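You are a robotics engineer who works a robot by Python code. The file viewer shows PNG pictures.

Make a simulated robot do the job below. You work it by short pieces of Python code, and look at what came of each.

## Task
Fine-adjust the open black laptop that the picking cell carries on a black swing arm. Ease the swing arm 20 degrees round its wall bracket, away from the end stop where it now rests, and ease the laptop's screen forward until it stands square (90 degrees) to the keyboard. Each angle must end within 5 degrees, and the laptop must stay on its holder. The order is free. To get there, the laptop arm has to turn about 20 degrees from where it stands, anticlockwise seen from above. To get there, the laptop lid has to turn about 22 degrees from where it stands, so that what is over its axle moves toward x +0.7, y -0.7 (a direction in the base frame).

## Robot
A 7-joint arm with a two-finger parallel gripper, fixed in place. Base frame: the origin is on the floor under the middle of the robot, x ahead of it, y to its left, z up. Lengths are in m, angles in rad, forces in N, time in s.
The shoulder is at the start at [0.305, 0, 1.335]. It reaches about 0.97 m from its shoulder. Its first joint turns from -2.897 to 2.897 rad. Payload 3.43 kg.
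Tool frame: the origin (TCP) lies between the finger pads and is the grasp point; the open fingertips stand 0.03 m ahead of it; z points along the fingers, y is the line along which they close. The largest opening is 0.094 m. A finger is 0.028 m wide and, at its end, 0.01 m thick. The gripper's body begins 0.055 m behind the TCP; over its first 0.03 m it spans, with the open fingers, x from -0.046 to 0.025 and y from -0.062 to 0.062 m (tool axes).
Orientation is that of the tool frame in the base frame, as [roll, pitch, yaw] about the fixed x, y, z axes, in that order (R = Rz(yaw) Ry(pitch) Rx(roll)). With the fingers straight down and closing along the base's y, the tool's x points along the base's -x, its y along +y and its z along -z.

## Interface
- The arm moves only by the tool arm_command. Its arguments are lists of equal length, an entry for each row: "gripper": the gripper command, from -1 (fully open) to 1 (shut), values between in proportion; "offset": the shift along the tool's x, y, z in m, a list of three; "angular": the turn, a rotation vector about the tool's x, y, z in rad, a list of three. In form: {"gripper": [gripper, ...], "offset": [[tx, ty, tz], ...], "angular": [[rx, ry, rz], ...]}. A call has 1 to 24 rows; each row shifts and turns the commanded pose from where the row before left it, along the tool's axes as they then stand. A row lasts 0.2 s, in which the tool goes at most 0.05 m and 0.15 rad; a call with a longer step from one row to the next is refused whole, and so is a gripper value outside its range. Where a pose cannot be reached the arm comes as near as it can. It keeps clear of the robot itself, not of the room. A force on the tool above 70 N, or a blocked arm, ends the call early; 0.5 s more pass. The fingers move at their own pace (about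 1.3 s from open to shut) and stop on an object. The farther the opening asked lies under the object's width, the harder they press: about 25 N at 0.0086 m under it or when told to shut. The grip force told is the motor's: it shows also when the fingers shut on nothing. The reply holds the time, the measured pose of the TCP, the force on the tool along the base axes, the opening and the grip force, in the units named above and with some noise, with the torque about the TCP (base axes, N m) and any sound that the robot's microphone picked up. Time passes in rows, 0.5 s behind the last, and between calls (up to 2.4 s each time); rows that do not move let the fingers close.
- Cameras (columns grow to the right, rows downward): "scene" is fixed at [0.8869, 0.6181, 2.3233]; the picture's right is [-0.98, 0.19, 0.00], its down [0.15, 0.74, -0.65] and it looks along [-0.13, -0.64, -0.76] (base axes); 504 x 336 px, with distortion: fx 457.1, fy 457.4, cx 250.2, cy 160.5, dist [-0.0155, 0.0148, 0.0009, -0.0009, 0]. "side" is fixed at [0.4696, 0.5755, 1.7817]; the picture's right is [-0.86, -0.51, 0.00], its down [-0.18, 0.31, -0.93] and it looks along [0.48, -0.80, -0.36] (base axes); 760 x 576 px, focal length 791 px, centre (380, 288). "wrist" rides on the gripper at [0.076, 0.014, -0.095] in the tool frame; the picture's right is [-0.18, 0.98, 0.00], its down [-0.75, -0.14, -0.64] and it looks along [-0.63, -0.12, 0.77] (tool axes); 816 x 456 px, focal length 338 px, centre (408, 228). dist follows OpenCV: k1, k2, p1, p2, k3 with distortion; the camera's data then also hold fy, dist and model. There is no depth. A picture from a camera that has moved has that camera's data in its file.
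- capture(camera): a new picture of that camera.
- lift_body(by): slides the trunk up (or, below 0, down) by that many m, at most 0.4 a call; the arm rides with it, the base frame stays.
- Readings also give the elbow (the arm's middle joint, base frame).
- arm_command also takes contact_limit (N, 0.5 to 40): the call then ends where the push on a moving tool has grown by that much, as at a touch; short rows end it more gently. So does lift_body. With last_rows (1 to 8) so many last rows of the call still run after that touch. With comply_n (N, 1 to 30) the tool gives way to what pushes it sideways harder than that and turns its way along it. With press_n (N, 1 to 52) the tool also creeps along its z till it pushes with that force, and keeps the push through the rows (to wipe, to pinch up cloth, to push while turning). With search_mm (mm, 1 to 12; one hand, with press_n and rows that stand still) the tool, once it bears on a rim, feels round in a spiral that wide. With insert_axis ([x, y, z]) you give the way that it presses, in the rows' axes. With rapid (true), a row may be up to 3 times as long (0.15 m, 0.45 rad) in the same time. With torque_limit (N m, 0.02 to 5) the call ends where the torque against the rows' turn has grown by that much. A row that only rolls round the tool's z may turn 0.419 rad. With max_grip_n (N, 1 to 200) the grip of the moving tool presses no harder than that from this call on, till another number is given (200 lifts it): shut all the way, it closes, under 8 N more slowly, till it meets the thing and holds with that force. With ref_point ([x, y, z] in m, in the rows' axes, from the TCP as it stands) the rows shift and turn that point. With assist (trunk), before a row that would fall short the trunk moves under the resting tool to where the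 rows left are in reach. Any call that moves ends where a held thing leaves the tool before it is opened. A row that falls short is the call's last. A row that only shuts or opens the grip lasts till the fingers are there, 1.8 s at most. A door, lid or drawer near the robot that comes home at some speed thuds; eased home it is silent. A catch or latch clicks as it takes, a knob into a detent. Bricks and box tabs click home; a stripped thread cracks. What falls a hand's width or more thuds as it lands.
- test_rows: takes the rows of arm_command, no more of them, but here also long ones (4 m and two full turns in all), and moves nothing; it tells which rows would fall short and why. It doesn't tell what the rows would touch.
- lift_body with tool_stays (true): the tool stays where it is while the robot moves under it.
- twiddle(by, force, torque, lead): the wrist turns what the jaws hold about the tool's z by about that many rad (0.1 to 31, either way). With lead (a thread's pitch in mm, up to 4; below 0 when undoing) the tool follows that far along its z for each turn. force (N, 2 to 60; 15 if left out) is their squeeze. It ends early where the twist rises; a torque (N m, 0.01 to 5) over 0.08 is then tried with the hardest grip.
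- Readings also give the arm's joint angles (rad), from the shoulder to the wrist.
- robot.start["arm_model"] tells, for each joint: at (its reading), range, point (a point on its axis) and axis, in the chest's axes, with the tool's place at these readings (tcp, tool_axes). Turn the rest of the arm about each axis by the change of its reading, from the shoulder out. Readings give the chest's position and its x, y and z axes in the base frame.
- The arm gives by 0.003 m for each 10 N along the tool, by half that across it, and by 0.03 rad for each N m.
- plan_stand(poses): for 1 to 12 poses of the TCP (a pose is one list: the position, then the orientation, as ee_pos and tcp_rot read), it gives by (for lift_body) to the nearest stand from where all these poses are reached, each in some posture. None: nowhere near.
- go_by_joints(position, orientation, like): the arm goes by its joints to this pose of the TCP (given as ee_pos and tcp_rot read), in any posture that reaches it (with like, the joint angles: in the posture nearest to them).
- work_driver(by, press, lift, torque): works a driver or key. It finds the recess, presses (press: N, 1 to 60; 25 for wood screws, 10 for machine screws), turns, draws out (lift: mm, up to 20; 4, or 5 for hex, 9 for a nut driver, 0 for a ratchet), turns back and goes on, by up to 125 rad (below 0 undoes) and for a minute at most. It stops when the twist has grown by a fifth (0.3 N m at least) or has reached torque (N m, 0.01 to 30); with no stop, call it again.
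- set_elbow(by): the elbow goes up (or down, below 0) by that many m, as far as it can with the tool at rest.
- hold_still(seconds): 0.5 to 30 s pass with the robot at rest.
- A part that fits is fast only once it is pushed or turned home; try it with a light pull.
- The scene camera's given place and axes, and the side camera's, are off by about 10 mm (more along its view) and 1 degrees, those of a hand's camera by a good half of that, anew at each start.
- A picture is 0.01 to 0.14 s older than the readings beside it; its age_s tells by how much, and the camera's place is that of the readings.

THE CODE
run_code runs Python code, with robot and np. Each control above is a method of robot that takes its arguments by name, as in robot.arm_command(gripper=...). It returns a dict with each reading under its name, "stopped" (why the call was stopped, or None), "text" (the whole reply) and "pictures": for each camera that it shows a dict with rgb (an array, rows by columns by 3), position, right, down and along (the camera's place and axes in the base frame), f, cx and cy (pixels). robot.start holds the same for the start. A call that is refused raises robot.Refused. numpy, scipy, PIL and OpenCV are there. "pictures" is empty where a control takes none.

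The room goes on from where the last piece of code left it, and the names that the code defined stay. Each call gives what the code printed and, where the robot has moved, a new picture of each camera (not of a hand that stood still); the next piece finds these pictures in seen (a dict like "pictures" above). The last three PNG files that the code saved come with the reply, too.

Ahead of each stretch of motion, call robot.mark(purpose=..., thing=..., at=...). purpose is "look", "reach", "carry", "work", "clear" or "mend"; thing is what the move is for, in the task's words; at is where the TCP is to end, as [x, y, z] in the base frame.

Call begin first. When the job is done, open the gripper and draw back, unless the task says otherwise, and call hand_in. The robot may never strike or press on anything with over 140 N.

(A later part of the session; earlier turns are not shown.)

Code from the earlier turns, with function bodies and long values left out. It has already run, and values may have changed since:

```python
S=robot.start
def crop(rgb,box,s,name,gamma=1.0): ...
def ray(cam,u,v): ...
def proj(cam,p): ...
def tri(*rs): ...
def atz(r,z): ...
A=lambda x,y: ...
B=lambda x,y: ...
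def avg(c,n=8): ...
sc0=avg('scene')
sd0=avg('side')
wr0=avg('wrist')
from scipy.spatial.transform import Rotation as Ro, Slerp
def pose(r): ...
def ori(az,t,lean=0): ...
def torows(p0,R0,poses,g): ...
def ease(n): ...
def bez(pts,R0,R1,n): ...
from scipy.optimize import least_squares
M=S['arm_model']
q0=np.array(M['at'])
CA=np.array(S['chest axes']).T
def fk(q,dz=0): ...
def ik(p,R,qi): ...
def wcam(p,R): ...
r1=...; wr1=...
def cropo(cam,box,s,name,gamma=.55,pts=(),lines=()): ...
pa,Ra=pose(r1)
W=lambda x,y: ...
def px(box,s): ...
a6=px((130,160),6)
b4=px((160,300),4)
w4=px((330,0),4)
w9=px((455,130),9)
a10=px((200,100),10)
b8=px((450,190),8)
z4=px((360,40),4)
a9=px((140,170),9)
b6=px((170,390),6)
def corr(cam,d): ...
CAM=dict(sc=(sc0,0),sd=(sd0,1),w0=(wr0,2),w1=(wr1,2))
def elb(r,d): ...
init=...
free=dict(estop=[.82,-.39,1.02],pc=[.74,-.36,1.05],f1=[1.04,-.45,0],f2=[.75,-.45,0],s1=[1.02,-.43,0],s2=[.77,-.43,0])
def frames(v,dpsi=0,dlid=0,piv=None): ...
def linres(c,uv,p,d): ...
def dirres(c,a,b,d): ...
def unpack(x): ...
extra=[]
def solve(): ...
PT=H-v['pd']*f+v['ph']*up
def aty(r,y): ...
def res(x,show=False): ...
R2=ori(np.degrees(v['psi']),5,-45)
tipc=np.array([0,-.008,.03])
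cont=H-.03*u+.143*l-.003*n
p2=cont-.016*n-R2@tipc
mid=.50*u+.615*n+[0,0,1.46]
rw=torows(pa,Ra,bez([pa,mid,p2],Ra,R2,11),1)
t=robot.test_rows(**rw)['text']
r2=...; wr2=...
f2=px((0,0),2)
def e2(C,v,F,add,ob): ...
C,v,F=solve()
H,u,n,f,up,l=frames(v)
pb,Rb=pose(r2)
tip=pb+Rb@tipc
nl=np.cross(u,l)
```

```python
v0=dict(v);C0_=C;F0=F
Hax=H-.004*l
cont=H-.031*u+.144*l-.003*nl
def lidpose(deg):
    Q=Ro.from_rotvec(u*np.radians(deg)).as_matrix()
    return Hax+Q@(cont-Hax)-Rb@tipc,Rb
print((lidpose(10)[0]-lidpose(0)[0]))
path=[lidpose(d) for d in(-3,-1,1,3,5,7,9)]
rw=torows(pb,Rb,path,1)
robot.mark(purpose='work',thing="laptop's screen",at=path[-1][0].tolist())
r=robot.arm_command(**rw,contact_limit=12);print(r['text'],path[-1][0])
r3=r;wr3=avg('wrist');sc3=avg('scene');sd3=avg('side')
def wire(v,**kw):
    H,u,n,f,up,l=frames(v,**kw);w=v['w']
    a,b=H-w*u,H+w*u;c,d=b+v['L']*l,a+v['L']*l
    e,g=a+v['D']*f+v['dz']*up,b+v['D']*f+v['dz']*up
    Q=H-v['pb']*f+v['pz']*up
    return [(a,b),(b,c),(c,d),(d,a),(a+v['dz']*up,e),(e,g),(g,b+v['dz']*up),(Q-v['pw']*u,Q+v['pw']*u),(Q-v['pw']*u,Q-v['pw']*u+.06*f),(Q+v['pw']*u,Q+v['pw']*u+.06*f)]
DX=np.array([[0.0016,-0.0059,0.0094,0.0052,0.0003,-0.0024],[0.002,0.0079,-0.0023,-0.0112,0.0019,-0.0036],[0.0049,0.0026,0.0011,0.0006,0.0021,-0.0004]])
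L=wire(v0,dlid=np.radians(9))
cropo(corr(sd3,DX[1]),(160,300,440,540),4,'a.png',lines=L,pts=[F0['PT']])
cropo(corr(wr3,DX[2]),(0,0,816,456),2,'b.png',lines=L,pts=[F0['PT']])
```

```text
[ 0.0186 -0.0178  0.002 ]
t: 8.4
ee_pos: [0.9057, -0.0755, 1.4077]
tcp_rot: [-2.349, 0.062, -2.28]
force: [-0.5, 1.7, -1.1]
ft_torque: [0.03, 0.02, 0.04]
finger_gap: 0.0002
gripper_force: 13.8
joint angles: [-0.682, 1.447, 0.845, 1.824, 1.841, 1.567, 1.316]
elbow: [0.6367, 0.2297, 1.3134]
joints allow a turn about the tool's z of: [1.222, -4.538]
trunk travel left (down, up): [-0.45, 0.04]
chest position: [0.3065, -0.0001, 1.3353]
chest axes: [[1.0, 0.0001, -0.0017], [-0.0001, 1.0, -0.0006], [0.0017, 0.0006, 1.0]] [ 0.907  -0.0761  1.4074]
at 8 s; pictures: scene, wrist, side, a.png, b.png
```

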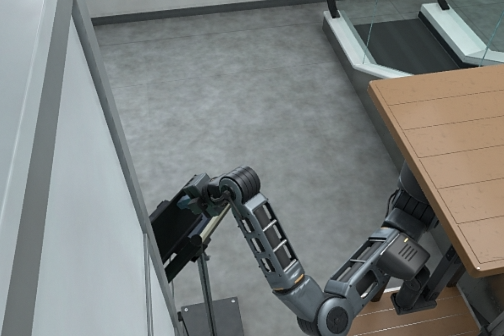

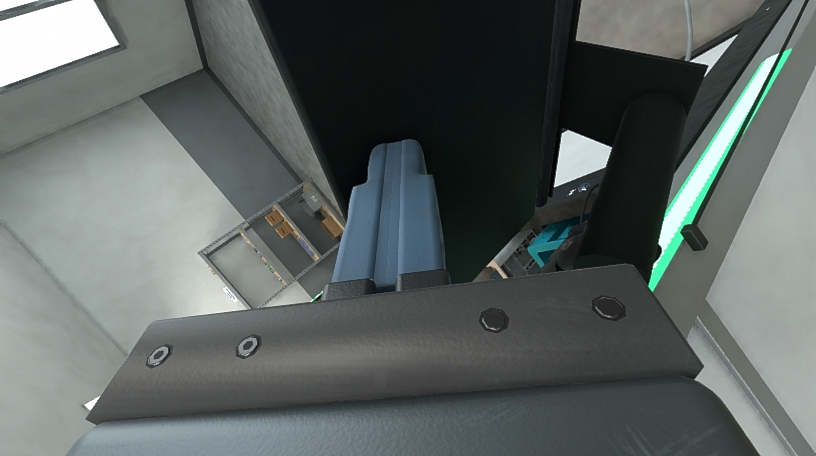

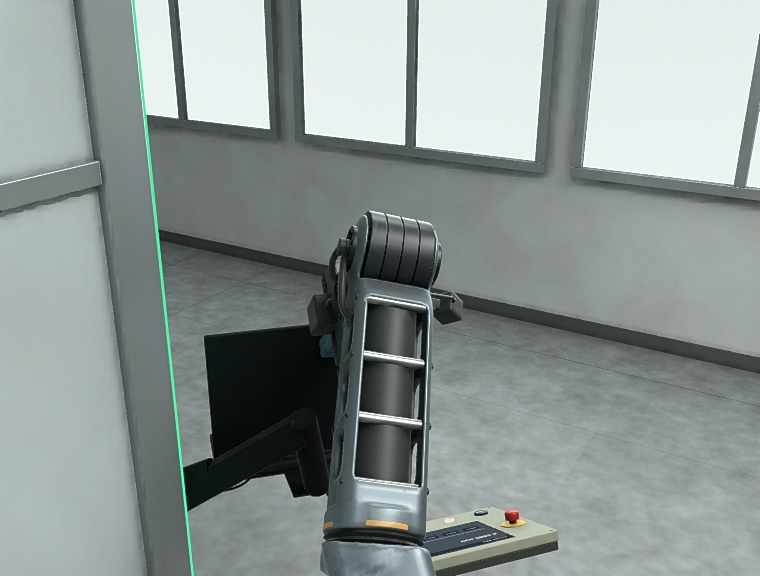

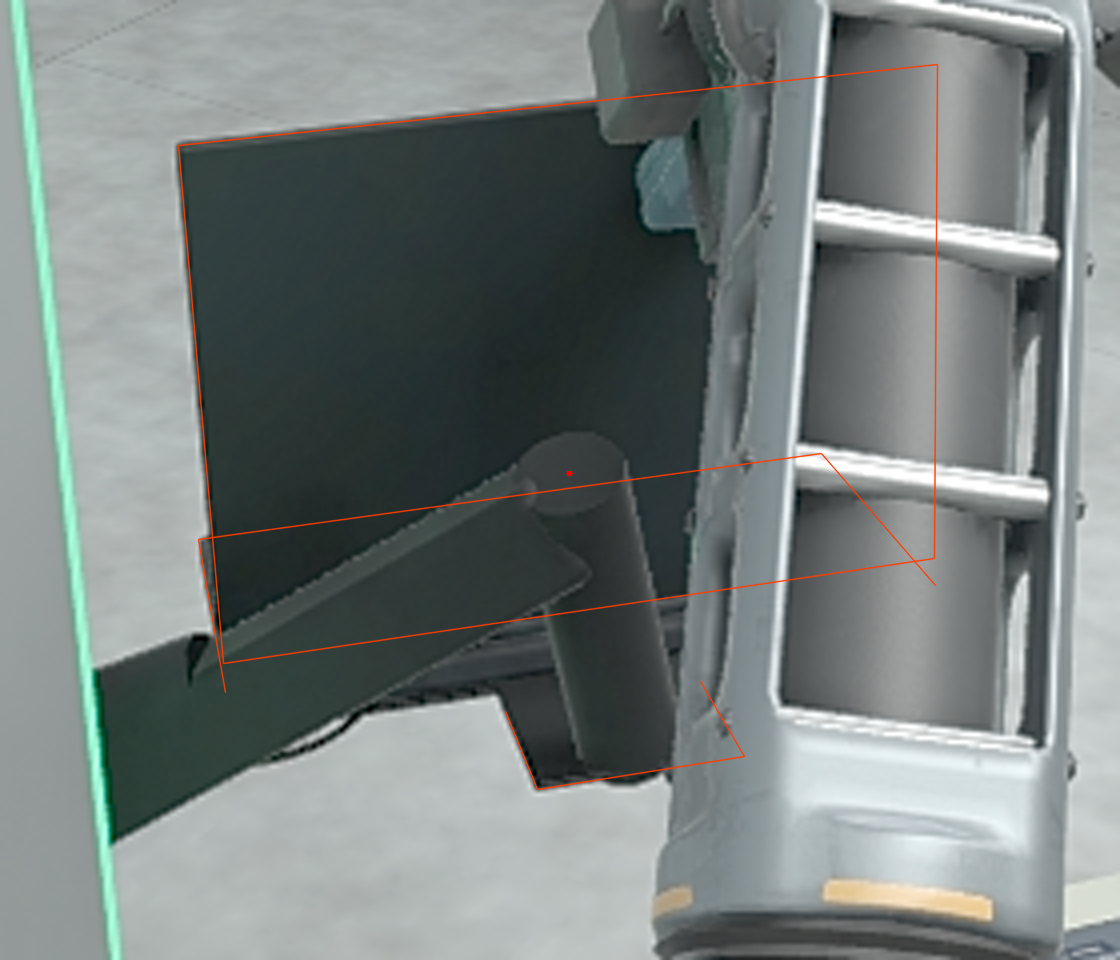

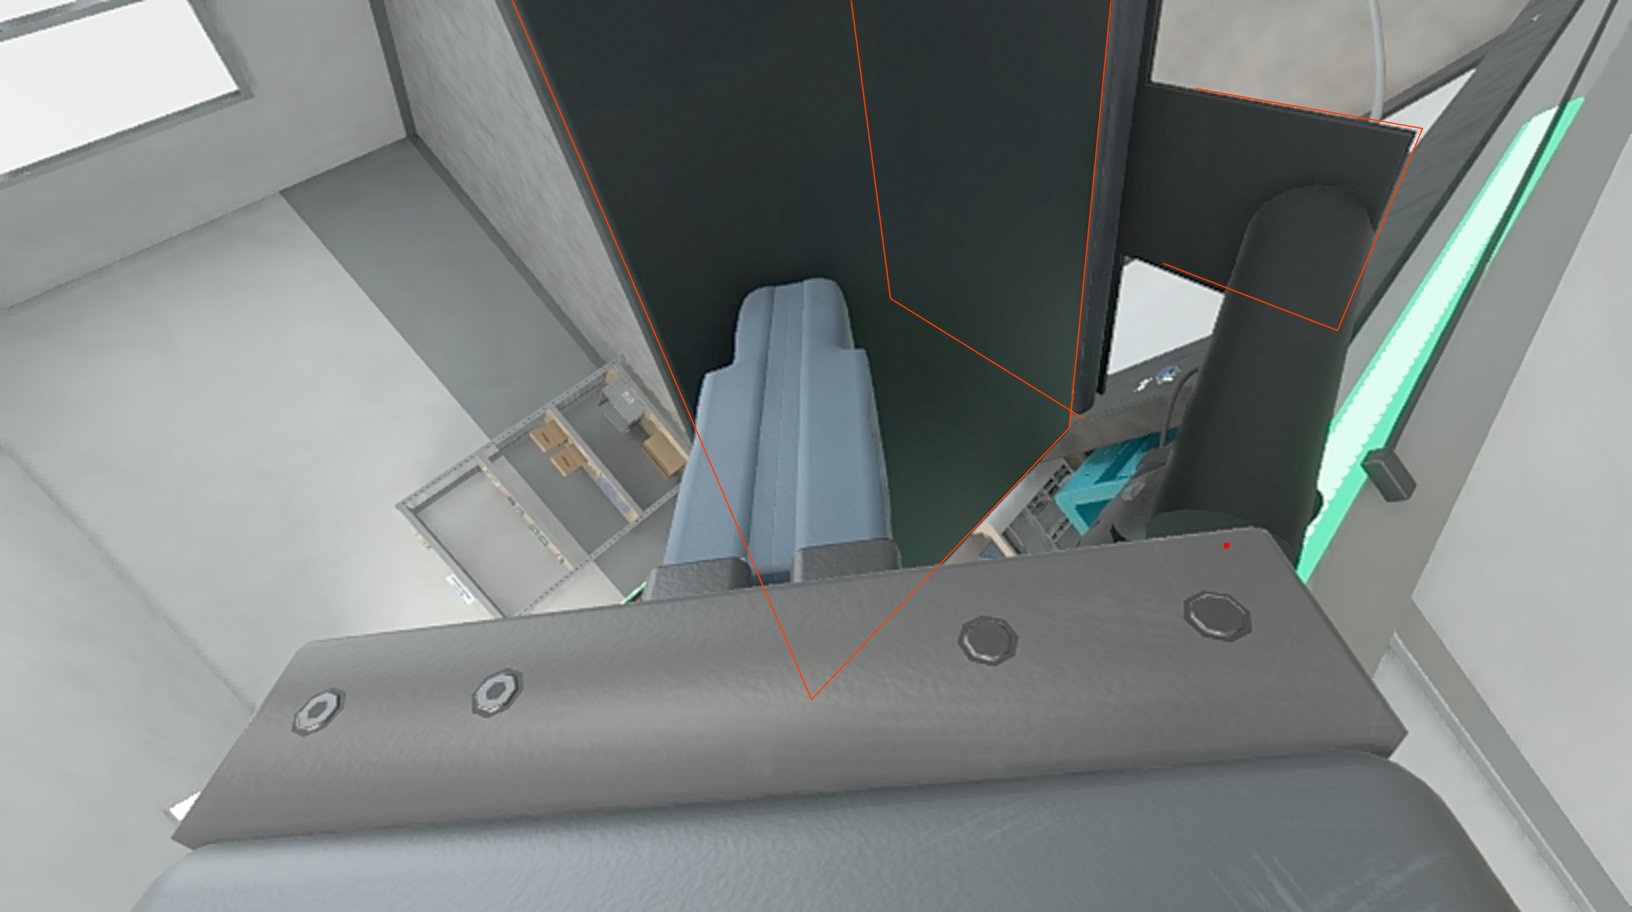

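```python
pc,Rc=pose(r3)
path=[lidpose(d) for d in(11,13,15,17,19,20.7,22)]
rw=torows(pc,Rb,path,1)
robot.mark(purpose='work',thing="laptop's screen",at=path[-1][0].tolist())
r=robot.arm_command(**rw,contact_limit=12);print(r['text'],path[-1][0])
r4=r;wr4=avg('wrist');sc4=avg('scene');sd4=avg('side')
L=wire(v0,dlid=np.radians(22))
cropo(corr(sd4,DX[1]),(160,300,440,540),4,'a.png',lines=L,pts=[F0['PT']])
cropo(corr(wr4,DX[2]),(0,0,816,456),2,'b.png',lines=L,pts=[F0['PT']])
```

```text
t: 10.3
ee_pos: [0.9312, -0.0992, 1.403]
tcp_rot: [-2.349, 0.062, -2.28]
force: [0.5, 1.5, 0.9]
ft_torque: [-0.02, -0.02, 0.0]
finger_gap: 0.0002
gripper_force: 13.4
joint angles: [-0.621, 1.463, 0.876, 1.744, 1.874, 1.529, 1.33]
elbow: [0.6502, 0.211, 1.3166]
joints allow a turn about the tool's z of: [1.222, -4.538]
trunk travel left (down, up): [-0.45, 0.04]
chest position: [0.3065, -0.0002, 1.3354]
chest axes: [[1.0, 0.0001, -0.0016], [-0.0001, 1.0, -0.0005], [0.0016, 0.0005, 1.0]] [ 0.9311 -0.0992  1.4038]
at 10 s; pictures: scene, wrist, side, a.png, b.png
```

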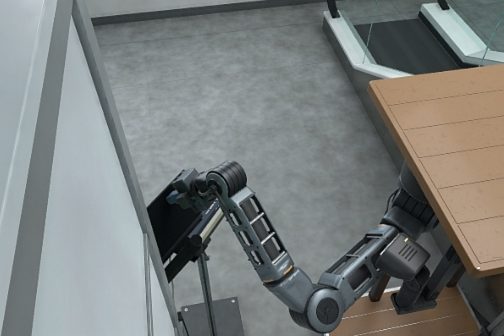

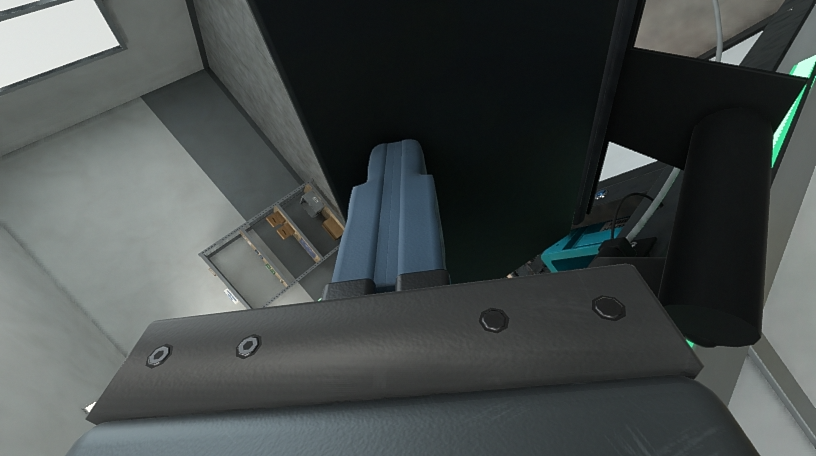

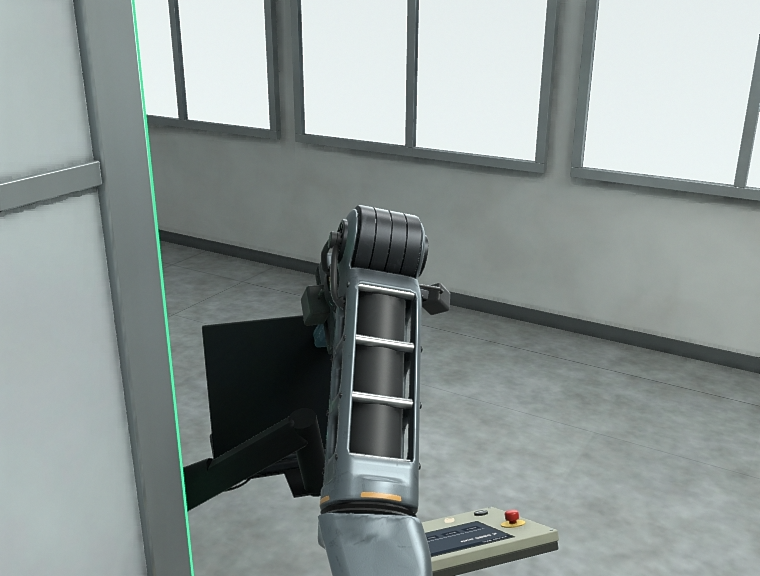

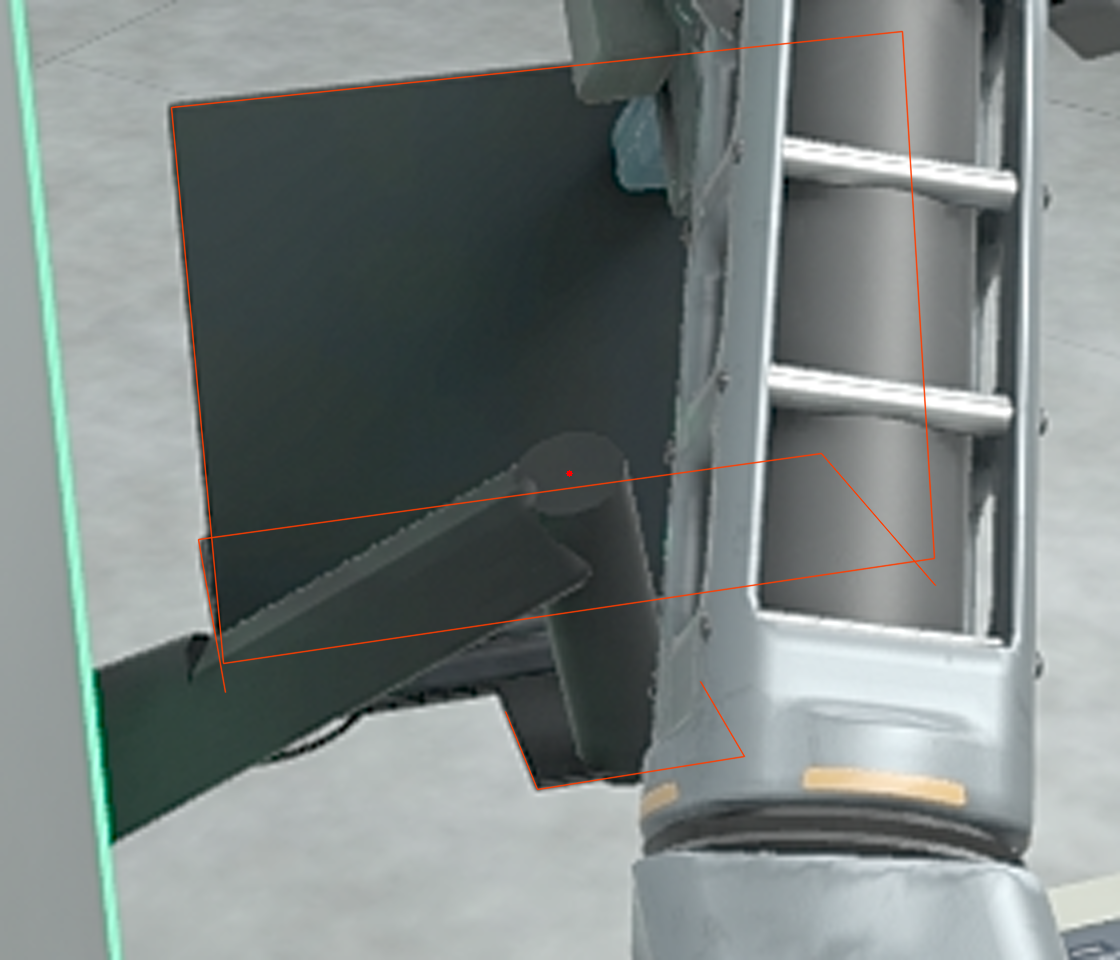

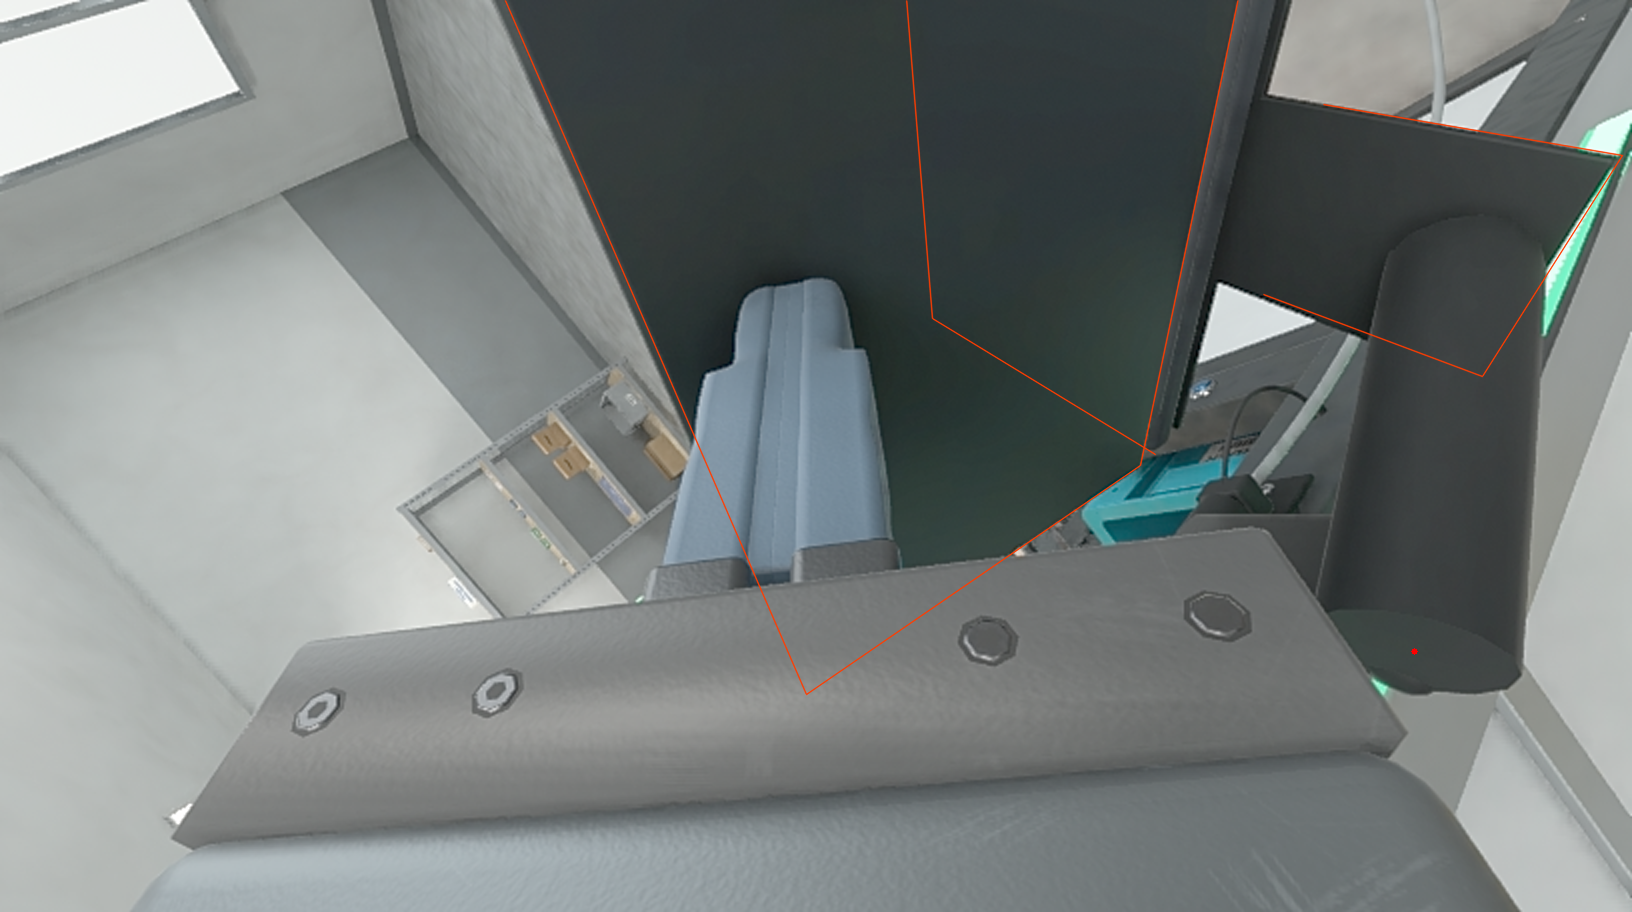

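```python
c1,c2,c3,c4=[corr(w,DX[2]) for w in(wr1,wr2,wr3,wr4)]
g8=px((490,150),8)
print('plate corner',tri(ray(c2,*g8(800,485)),ray(c4,*f2(1313,477))))
print('pivot bottom',tri(ray(c1,*w9(475,362)),ray(c4,*f2(1230,487))))
for y in (.09,.1,.11):print(aty(ray(c1,*w9(325,838)),y),aty(ray(c4,*f2(1268,489)),y))
cs,cd=corr(sc0,DX[0]),corr(sd0,DX[1])
n1=np.cross(ray(cd,*b6(720,155))[1],ray(cd,*b6(270,412))[1]);n2=np.cross(ray(cs,*a9(450,640))[1],ray(cs,*a9(225,895))[1])
d=np.cross(n1,n2);d/=np.linalg.norm(d);print('link dir',d,np.degrees(np.arctan2(d[1],d[0])))
cropo(c4,(570,200,690,280),9,'a.png',gamma=.4)
cropo(c3,(520,190,620,280),9,'b.png',gamma=.4)
```

```text
plate corner (array([1.0444, 0.0965, 1.1353]), [0.0006, 0.0006])
pivot bottom (array([1.0645, 0.0732, 1.1667]), [0.0021, 0.0021])
[1.0617 0.09   1.2662] [1.0583 0.09   1.1511]
[1.0752 0.1    1.2587] [1.0705 0.1    1.1355]
[1.0887 0.11   1.2512] [1.0827 0.11   1.12  ]
link dir [ 0.7408  0.3679 -0.5621] 26.409756014767137
at 10 s; pictures: a.png, b.png
```

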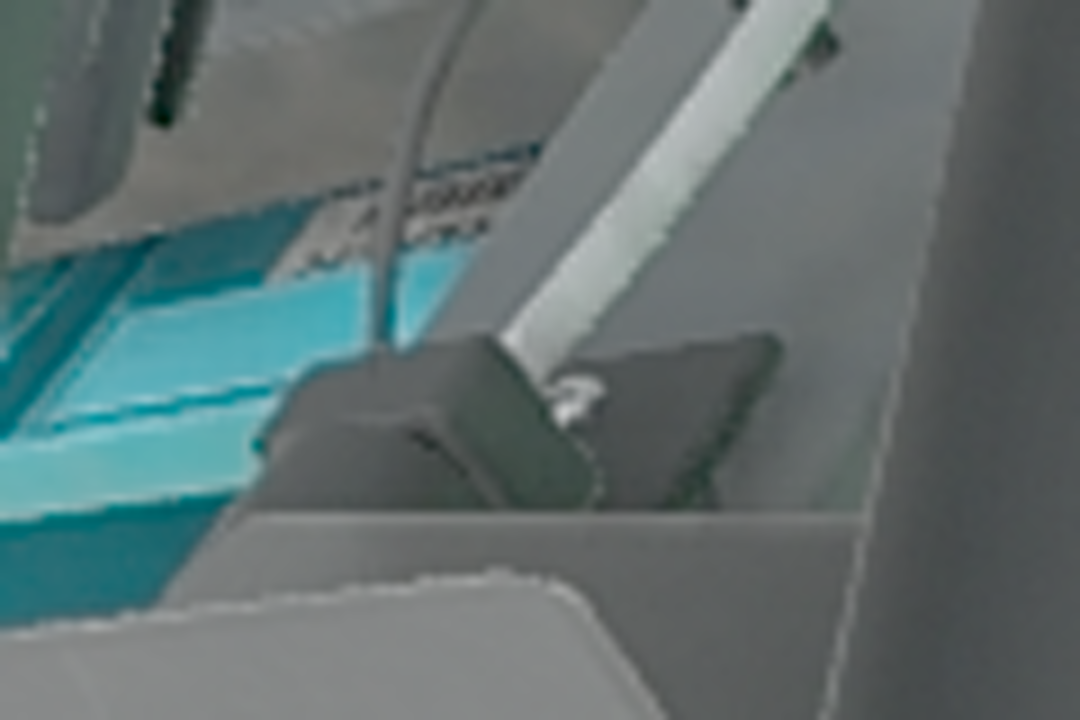

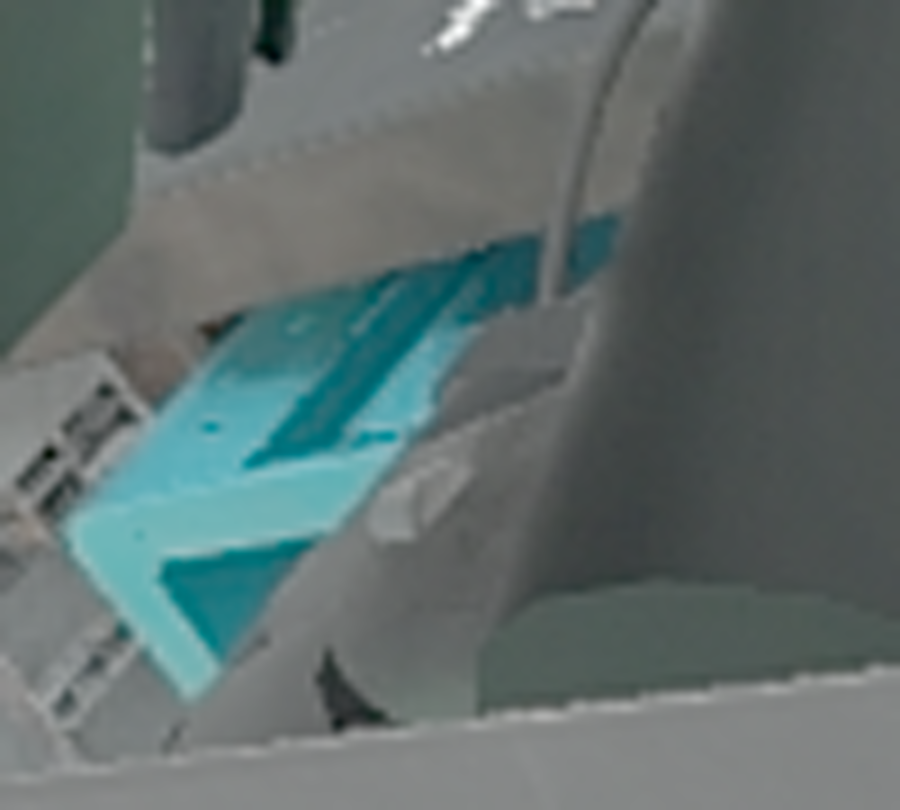

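```python
piv=np.array([1.066,0.073]);c3d=np.r_[piv,0]
PT=F0['PT'];PB=np.array([.900,-.024,1.244]);rp=.0148
zc=1.328;pcn=PT+(PB-PT)*(PT[2]-zc)/(PT[2]-PB[2])
az0=np.degrees(np.arctan2(*(piv-pcn[:2])[::-1]));rad=np.linalg.norm(piv-pcn[:2]);print(az0,rad)
tg=np.array([np.sin(np.radians(az0)),-np.cos(np.radians(az0)),0])
def armpose(deg,back=0):
    Q=Ro.from_rotvec([0,0,np.radians(deg)]).as_matrix();R=ori(az0+deg,0,-52)
    return c3d+Q@(pcn-(rp+back)*tg-c3d)-R@tipc,R
pd_,Rd=pose(r4)
p5,R5=armpose(0,.012)
ctrl=[pd_,p5+[-.002,-.035,.075],p5-.035*tg+[0,0,.065],p5]
def box(x,y,z):return np.array(np.meshgrid(np.linspace(*x,9),np.linspace(*y,9),np.linspace(*z,9))).reshape(3,-1).T
hand=np.r_[box((-.014,.014),(-.009,.009),(0,.03)),box((-.016,.016),(-.017,.017),(-.055,.005)),box((-.046,.025),(-.062,.062),(-.13,-.055)),box((.05,.1),(-.02,.045),(-.13,-.08))]
def segd(X,a,b):
    t=np.clip((X-a)@(b-a)/((b-a)@(b-a)),0,1);return np.linalg.norm(X-a-t[:,None]*(b-a),axis=1).min()
for p,R in bez(ctrl,Rd,R5,20):
    X=p+hand@R.T
    print(p,round(segd(X,PT,PB)-rp,3),round(segd(X,PT-[0,0,.015],np.array([1.066,.073,1.2]))-.018,3),round(segd(X,np.array([.977,.1,0]),np.array([.977,.1,2.])),3))
path=bez(ctrl,Rd,R5,9);rw=torows(pd_,Rd,path,1)
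print(robot.test_rows(**torows(pd_,Rd,path+[armpose(a) for a in(0,5,10,15,20,23)],1))['text'])
```

```text
24.30339098098632 0.18269508595095835
[ 0.9287 -0.0941  1.4035] 0.039 0.05 0.132
[ 0.9237 -0.084   1.4045] 0.039 0.05 0.125
[ 0.9188 -0.0738  1.4054] 0.041 0.052 0.119
[ 0.914  -0.0635  1.4062] 0.044 0.055 0.114
[ 0.9093 -0.0531  1.4068] 0.046 0.055 0.109
[ 0.9047 -0.0428  1.4072] 0.039 0.049 0.104
[ 0.9002 -0.0323  1.4075] 0.034 0.045 0.1
[ 0.8958 -0.0218  1.4074] 0.03 0.041 0.095
[ 0.8916 -0.0113  1.4071] 0.025 0.035 0.091
[ 0.8875 -0.0007  1.4063] 0.02 0.031 0.087
[0.8837 0.0099 1.4049] 0.016 0.028 0.084
[0.88   0.0205 1.4029] 0.015 0.027 0.08
[0.8767 0.0309 1.3997] 0.017 0.027 0.077
[0.8738 0.0408 1.395 ] 0.021 0.028 0.074
[0.8719 0.0494 1.3879] 0.022 0.029 0.072
[0.8712 0.0549 1.378 ] 0.02 0.026 0.071
[0.872  0.0562 1.3668] 0.017 0.02 0.069
[0.8736 0.0543 1.3558] 0.014 0.013 0.068
[0.8756 0.0506 1.3452] 0.012 0.006 0.067
[0.8767 0.0483 1.3402] 0.01 0.004 0.067
every row is in reach
at 10 s; pictures: scene, wrist, side
```

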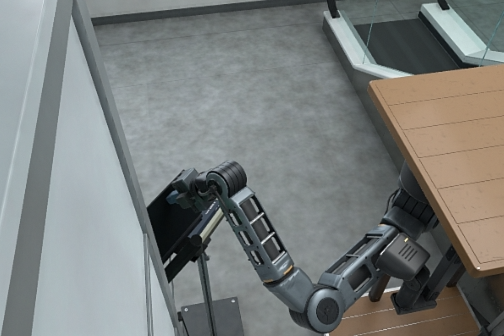

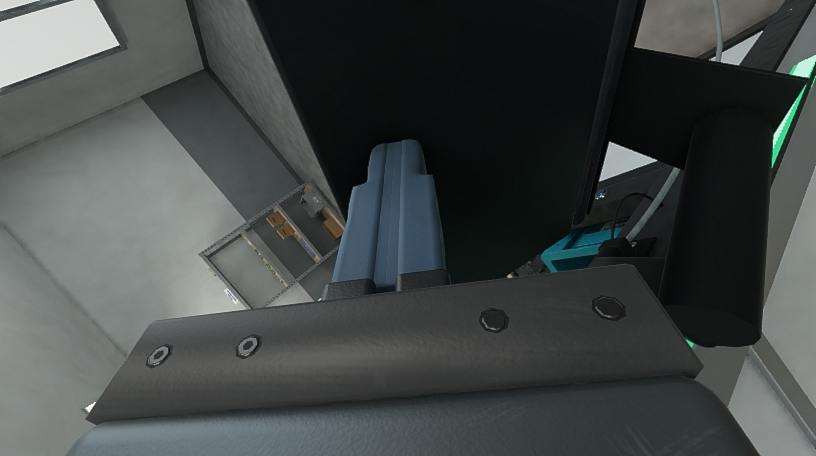

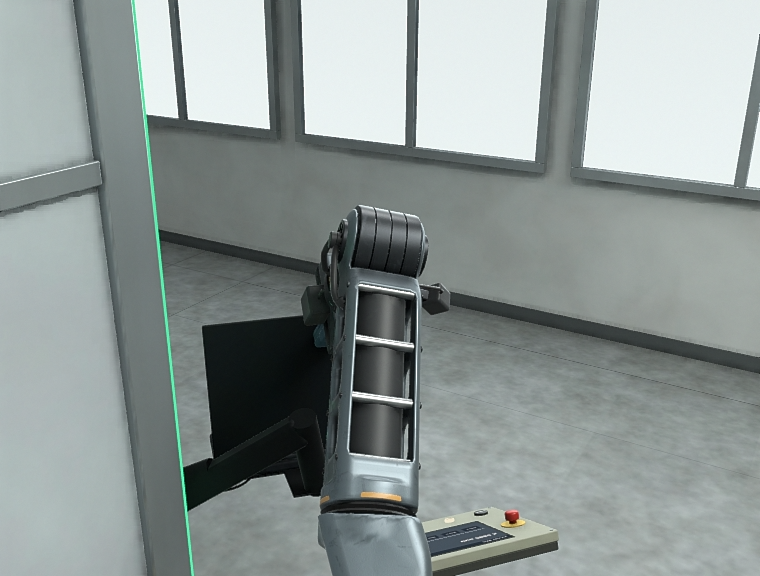

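```python
robot.mark(purpose='reach',thing="swing arm",at=p5.tolist())
r=robot.arm_command(**rw);print(r['text'],p5)
r5=r;wr5=avg('wrist');sc5=avg('scene');sd5=avg('side')
L=wire(v0,dlid=np.radians(22))
cropo(corr(sc5,DX[0]),(130,150,260,320),6,'a.png',lines=L,pts=[F0['PT']])
cropo(corr(wr5,DX[2]),(0,0,816,456),2,'b.png',lines=L,pts=[F0['PT'],pcn-rp*tg])
```

```text
t: 13.0
ee_pos: [0.8774, 0.0478, 1.3392]
tcp_rot: [-2.238, -0.002, -2.716]
force: [0.2, 0.3, 0.7]
ft_torque: [-0.02, 0.01, 0.0]
finger_gap: 0.0002
gripper_force: 12.9
joint angles: [-0.756, 1.112, 0.539, 1.723, 1.587, 1.768, 1.981]
elbow: [0.5944, 0.2407, 1.1856]
joints allow a turn about the tool's z of: [0.175, -4.887]
trunk travel left (down, up): [-0.45, 0.04]
chest position: [0.3065, 0.0022, 1.3344]
chest axes: [[1.0, 0.0001, -0.0016], [-0.0001, 1.0, -0.0007], [0.0016, 0.0007, 1.0]] [0.8767 0.0483 1.3402]
at 13 s; pictures: scene, wrist, side, a.png, b.png
```

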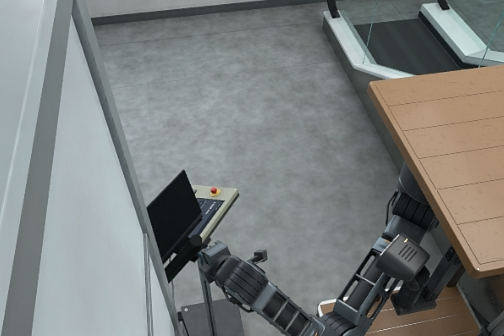

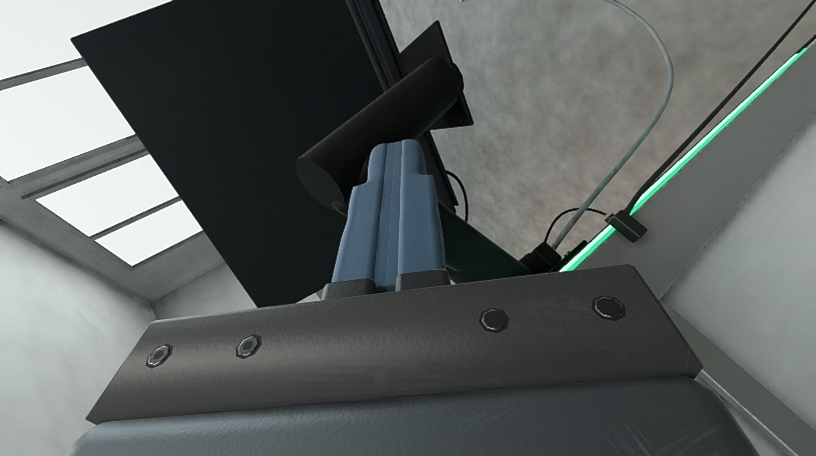

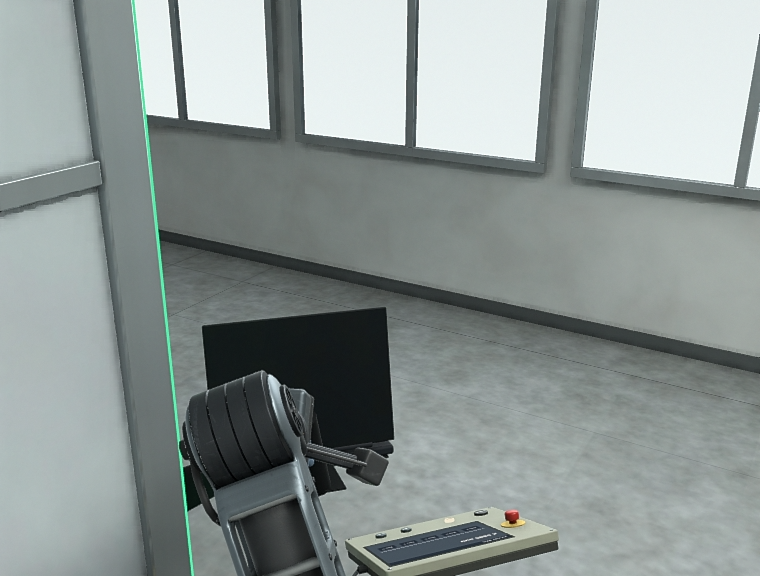

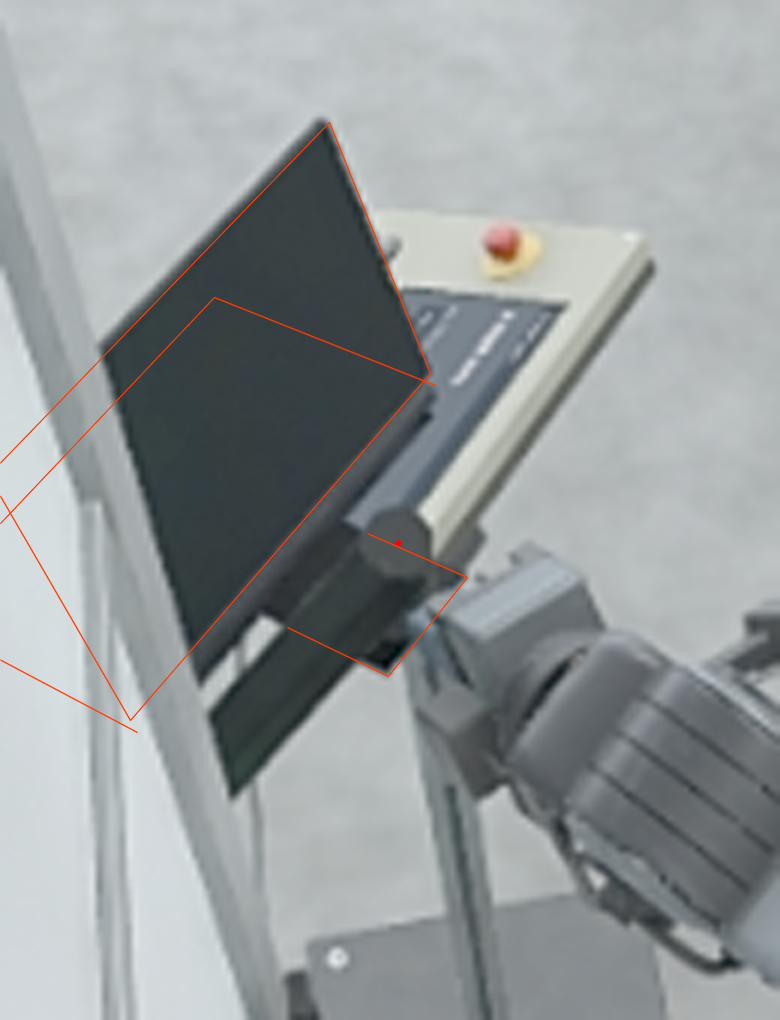

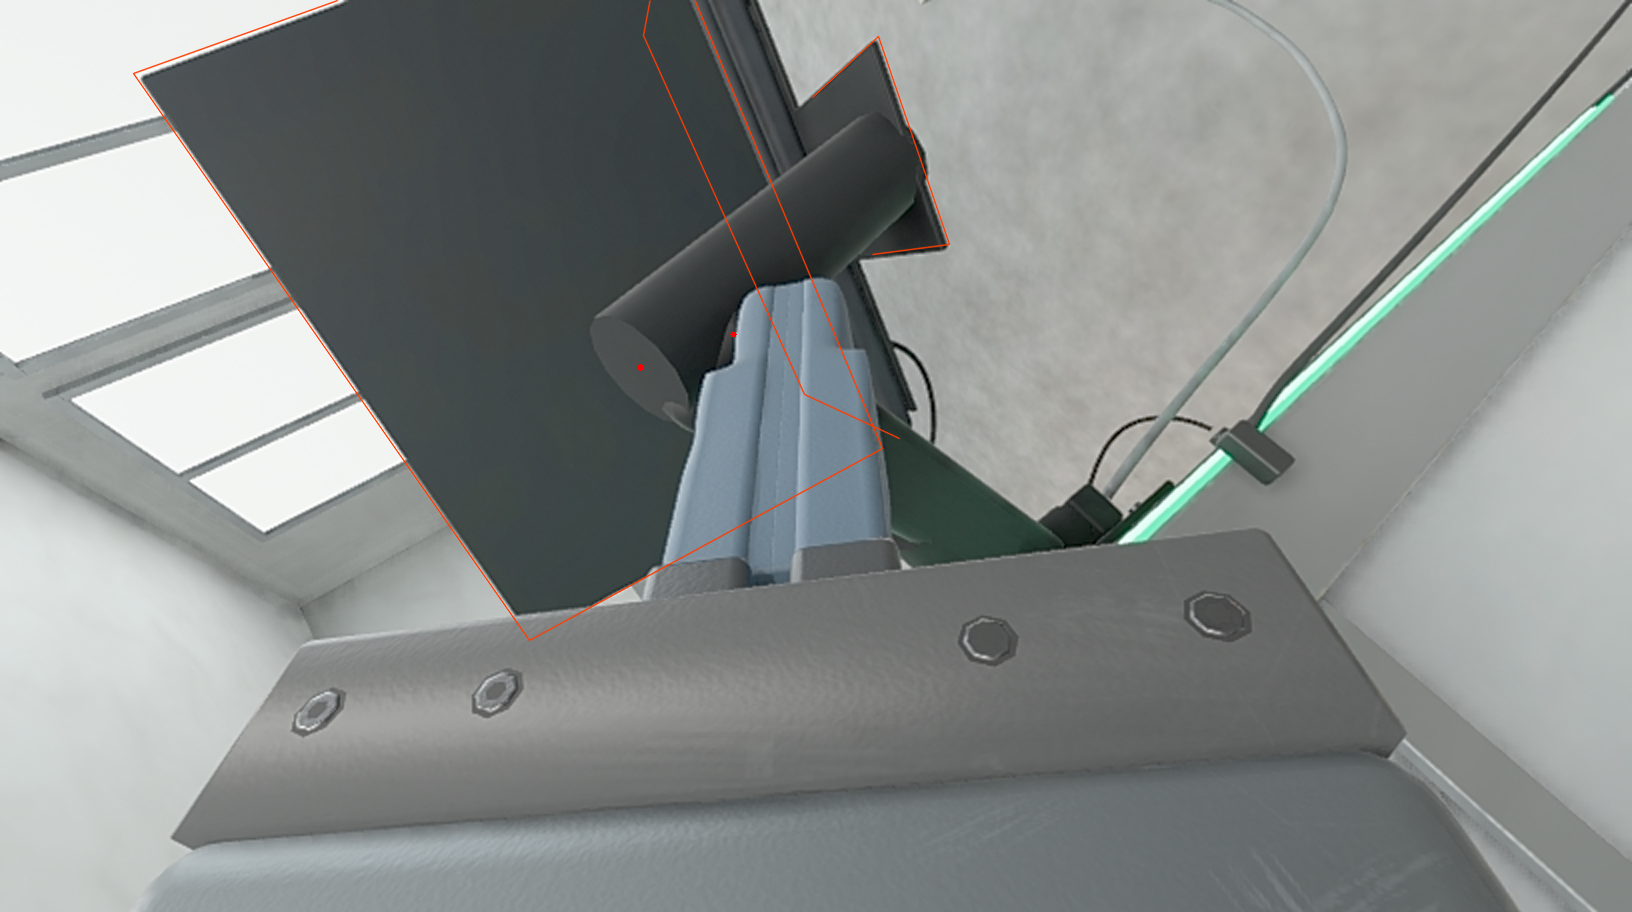

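```python
c5=corr(wr5,DX[2]);h9=px((570,200),9)
print('lug corner',tri(ray(c4,*h9(495,338)),ray(c5,*f2(1089,484))),'plate',tri(ray(c4,*h9(775,338)),ray(c5,*f2(1171,482))))
pe,Re=pose(r5)
path=[armpose(a) for a in(-2.2,-.8,.5,2,3.5,5,6.5,8,9.5,11,12.5,14,15.5,17,18.2,19.2,20)]
rw=torows(pe,Re,path,1)
robot.mark(purpose='work',thing="swing arm",at=path[-1][0].tolist())
r=robot.arm_command(**rw,contact_limit=30);print(r['text'],path[-1][0])
r6=r;wr6=avg('wrist');sc6=avg('scene');sd6=avg('side')
L=wire(v0,dlid=np.radians(22),dpsi=np.radians(20),piv=piv);PT20=c3d+Ro.from_rotvec([0,0,np.radians(20)]).apply(PT-c3d)
cropo(corr(sc6,DX[0]),(110,150,260,320),6,'a.png',lines=L,pts=[PT20])
cropo(corr(wr6,DX[2]),(0,0,816,456),2,'b.png',lines=L,pts=[PT20])
cropo(corr(sd6,DX[1]),(140,280,420,520),4,'c.png',lines=L,pts=[PT20])
```

```text
lug corner (array([1.0522, 0.0718, 1.1639]), [0.0001, 0.0001]) plate (array([1.0454, 0.096 , 1.135 ]), [0.0004, 0.0004])
t: 16.9
ee_pos: [0.9037, -0.0216, 1.3436]
tcp_rot: [-2.234, -0.004, -2.359]
force: [-0.5, 6.1, -1.0]
ft_torque: [0.11, 0.04, 0.13]
finger_gap: 0.0002
gripper_force: 13.0
joint angles: [-0.682, 1.115, 0.641, 1.887, 1.918, 1.627, 1.567]
elbow: [0.6119, 0.2193, 1.1859]
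joints allow a turn about the tool's z of: [1.396, -4.712]
trunk travel left (down, up): [-0.45, 0.04]
chest position: [0.3066, 0.0025, 1.3344]
chest axes: [[1.0, 0.0, -0.0016], [0.0, 1.0, -0.0009], [0.0016, 0.0009, 1.0]] [ 0.905  -0.0236  1.3402]
at 17 s; pictures: scene, wrist, side, a.png, b.png, c.png
```

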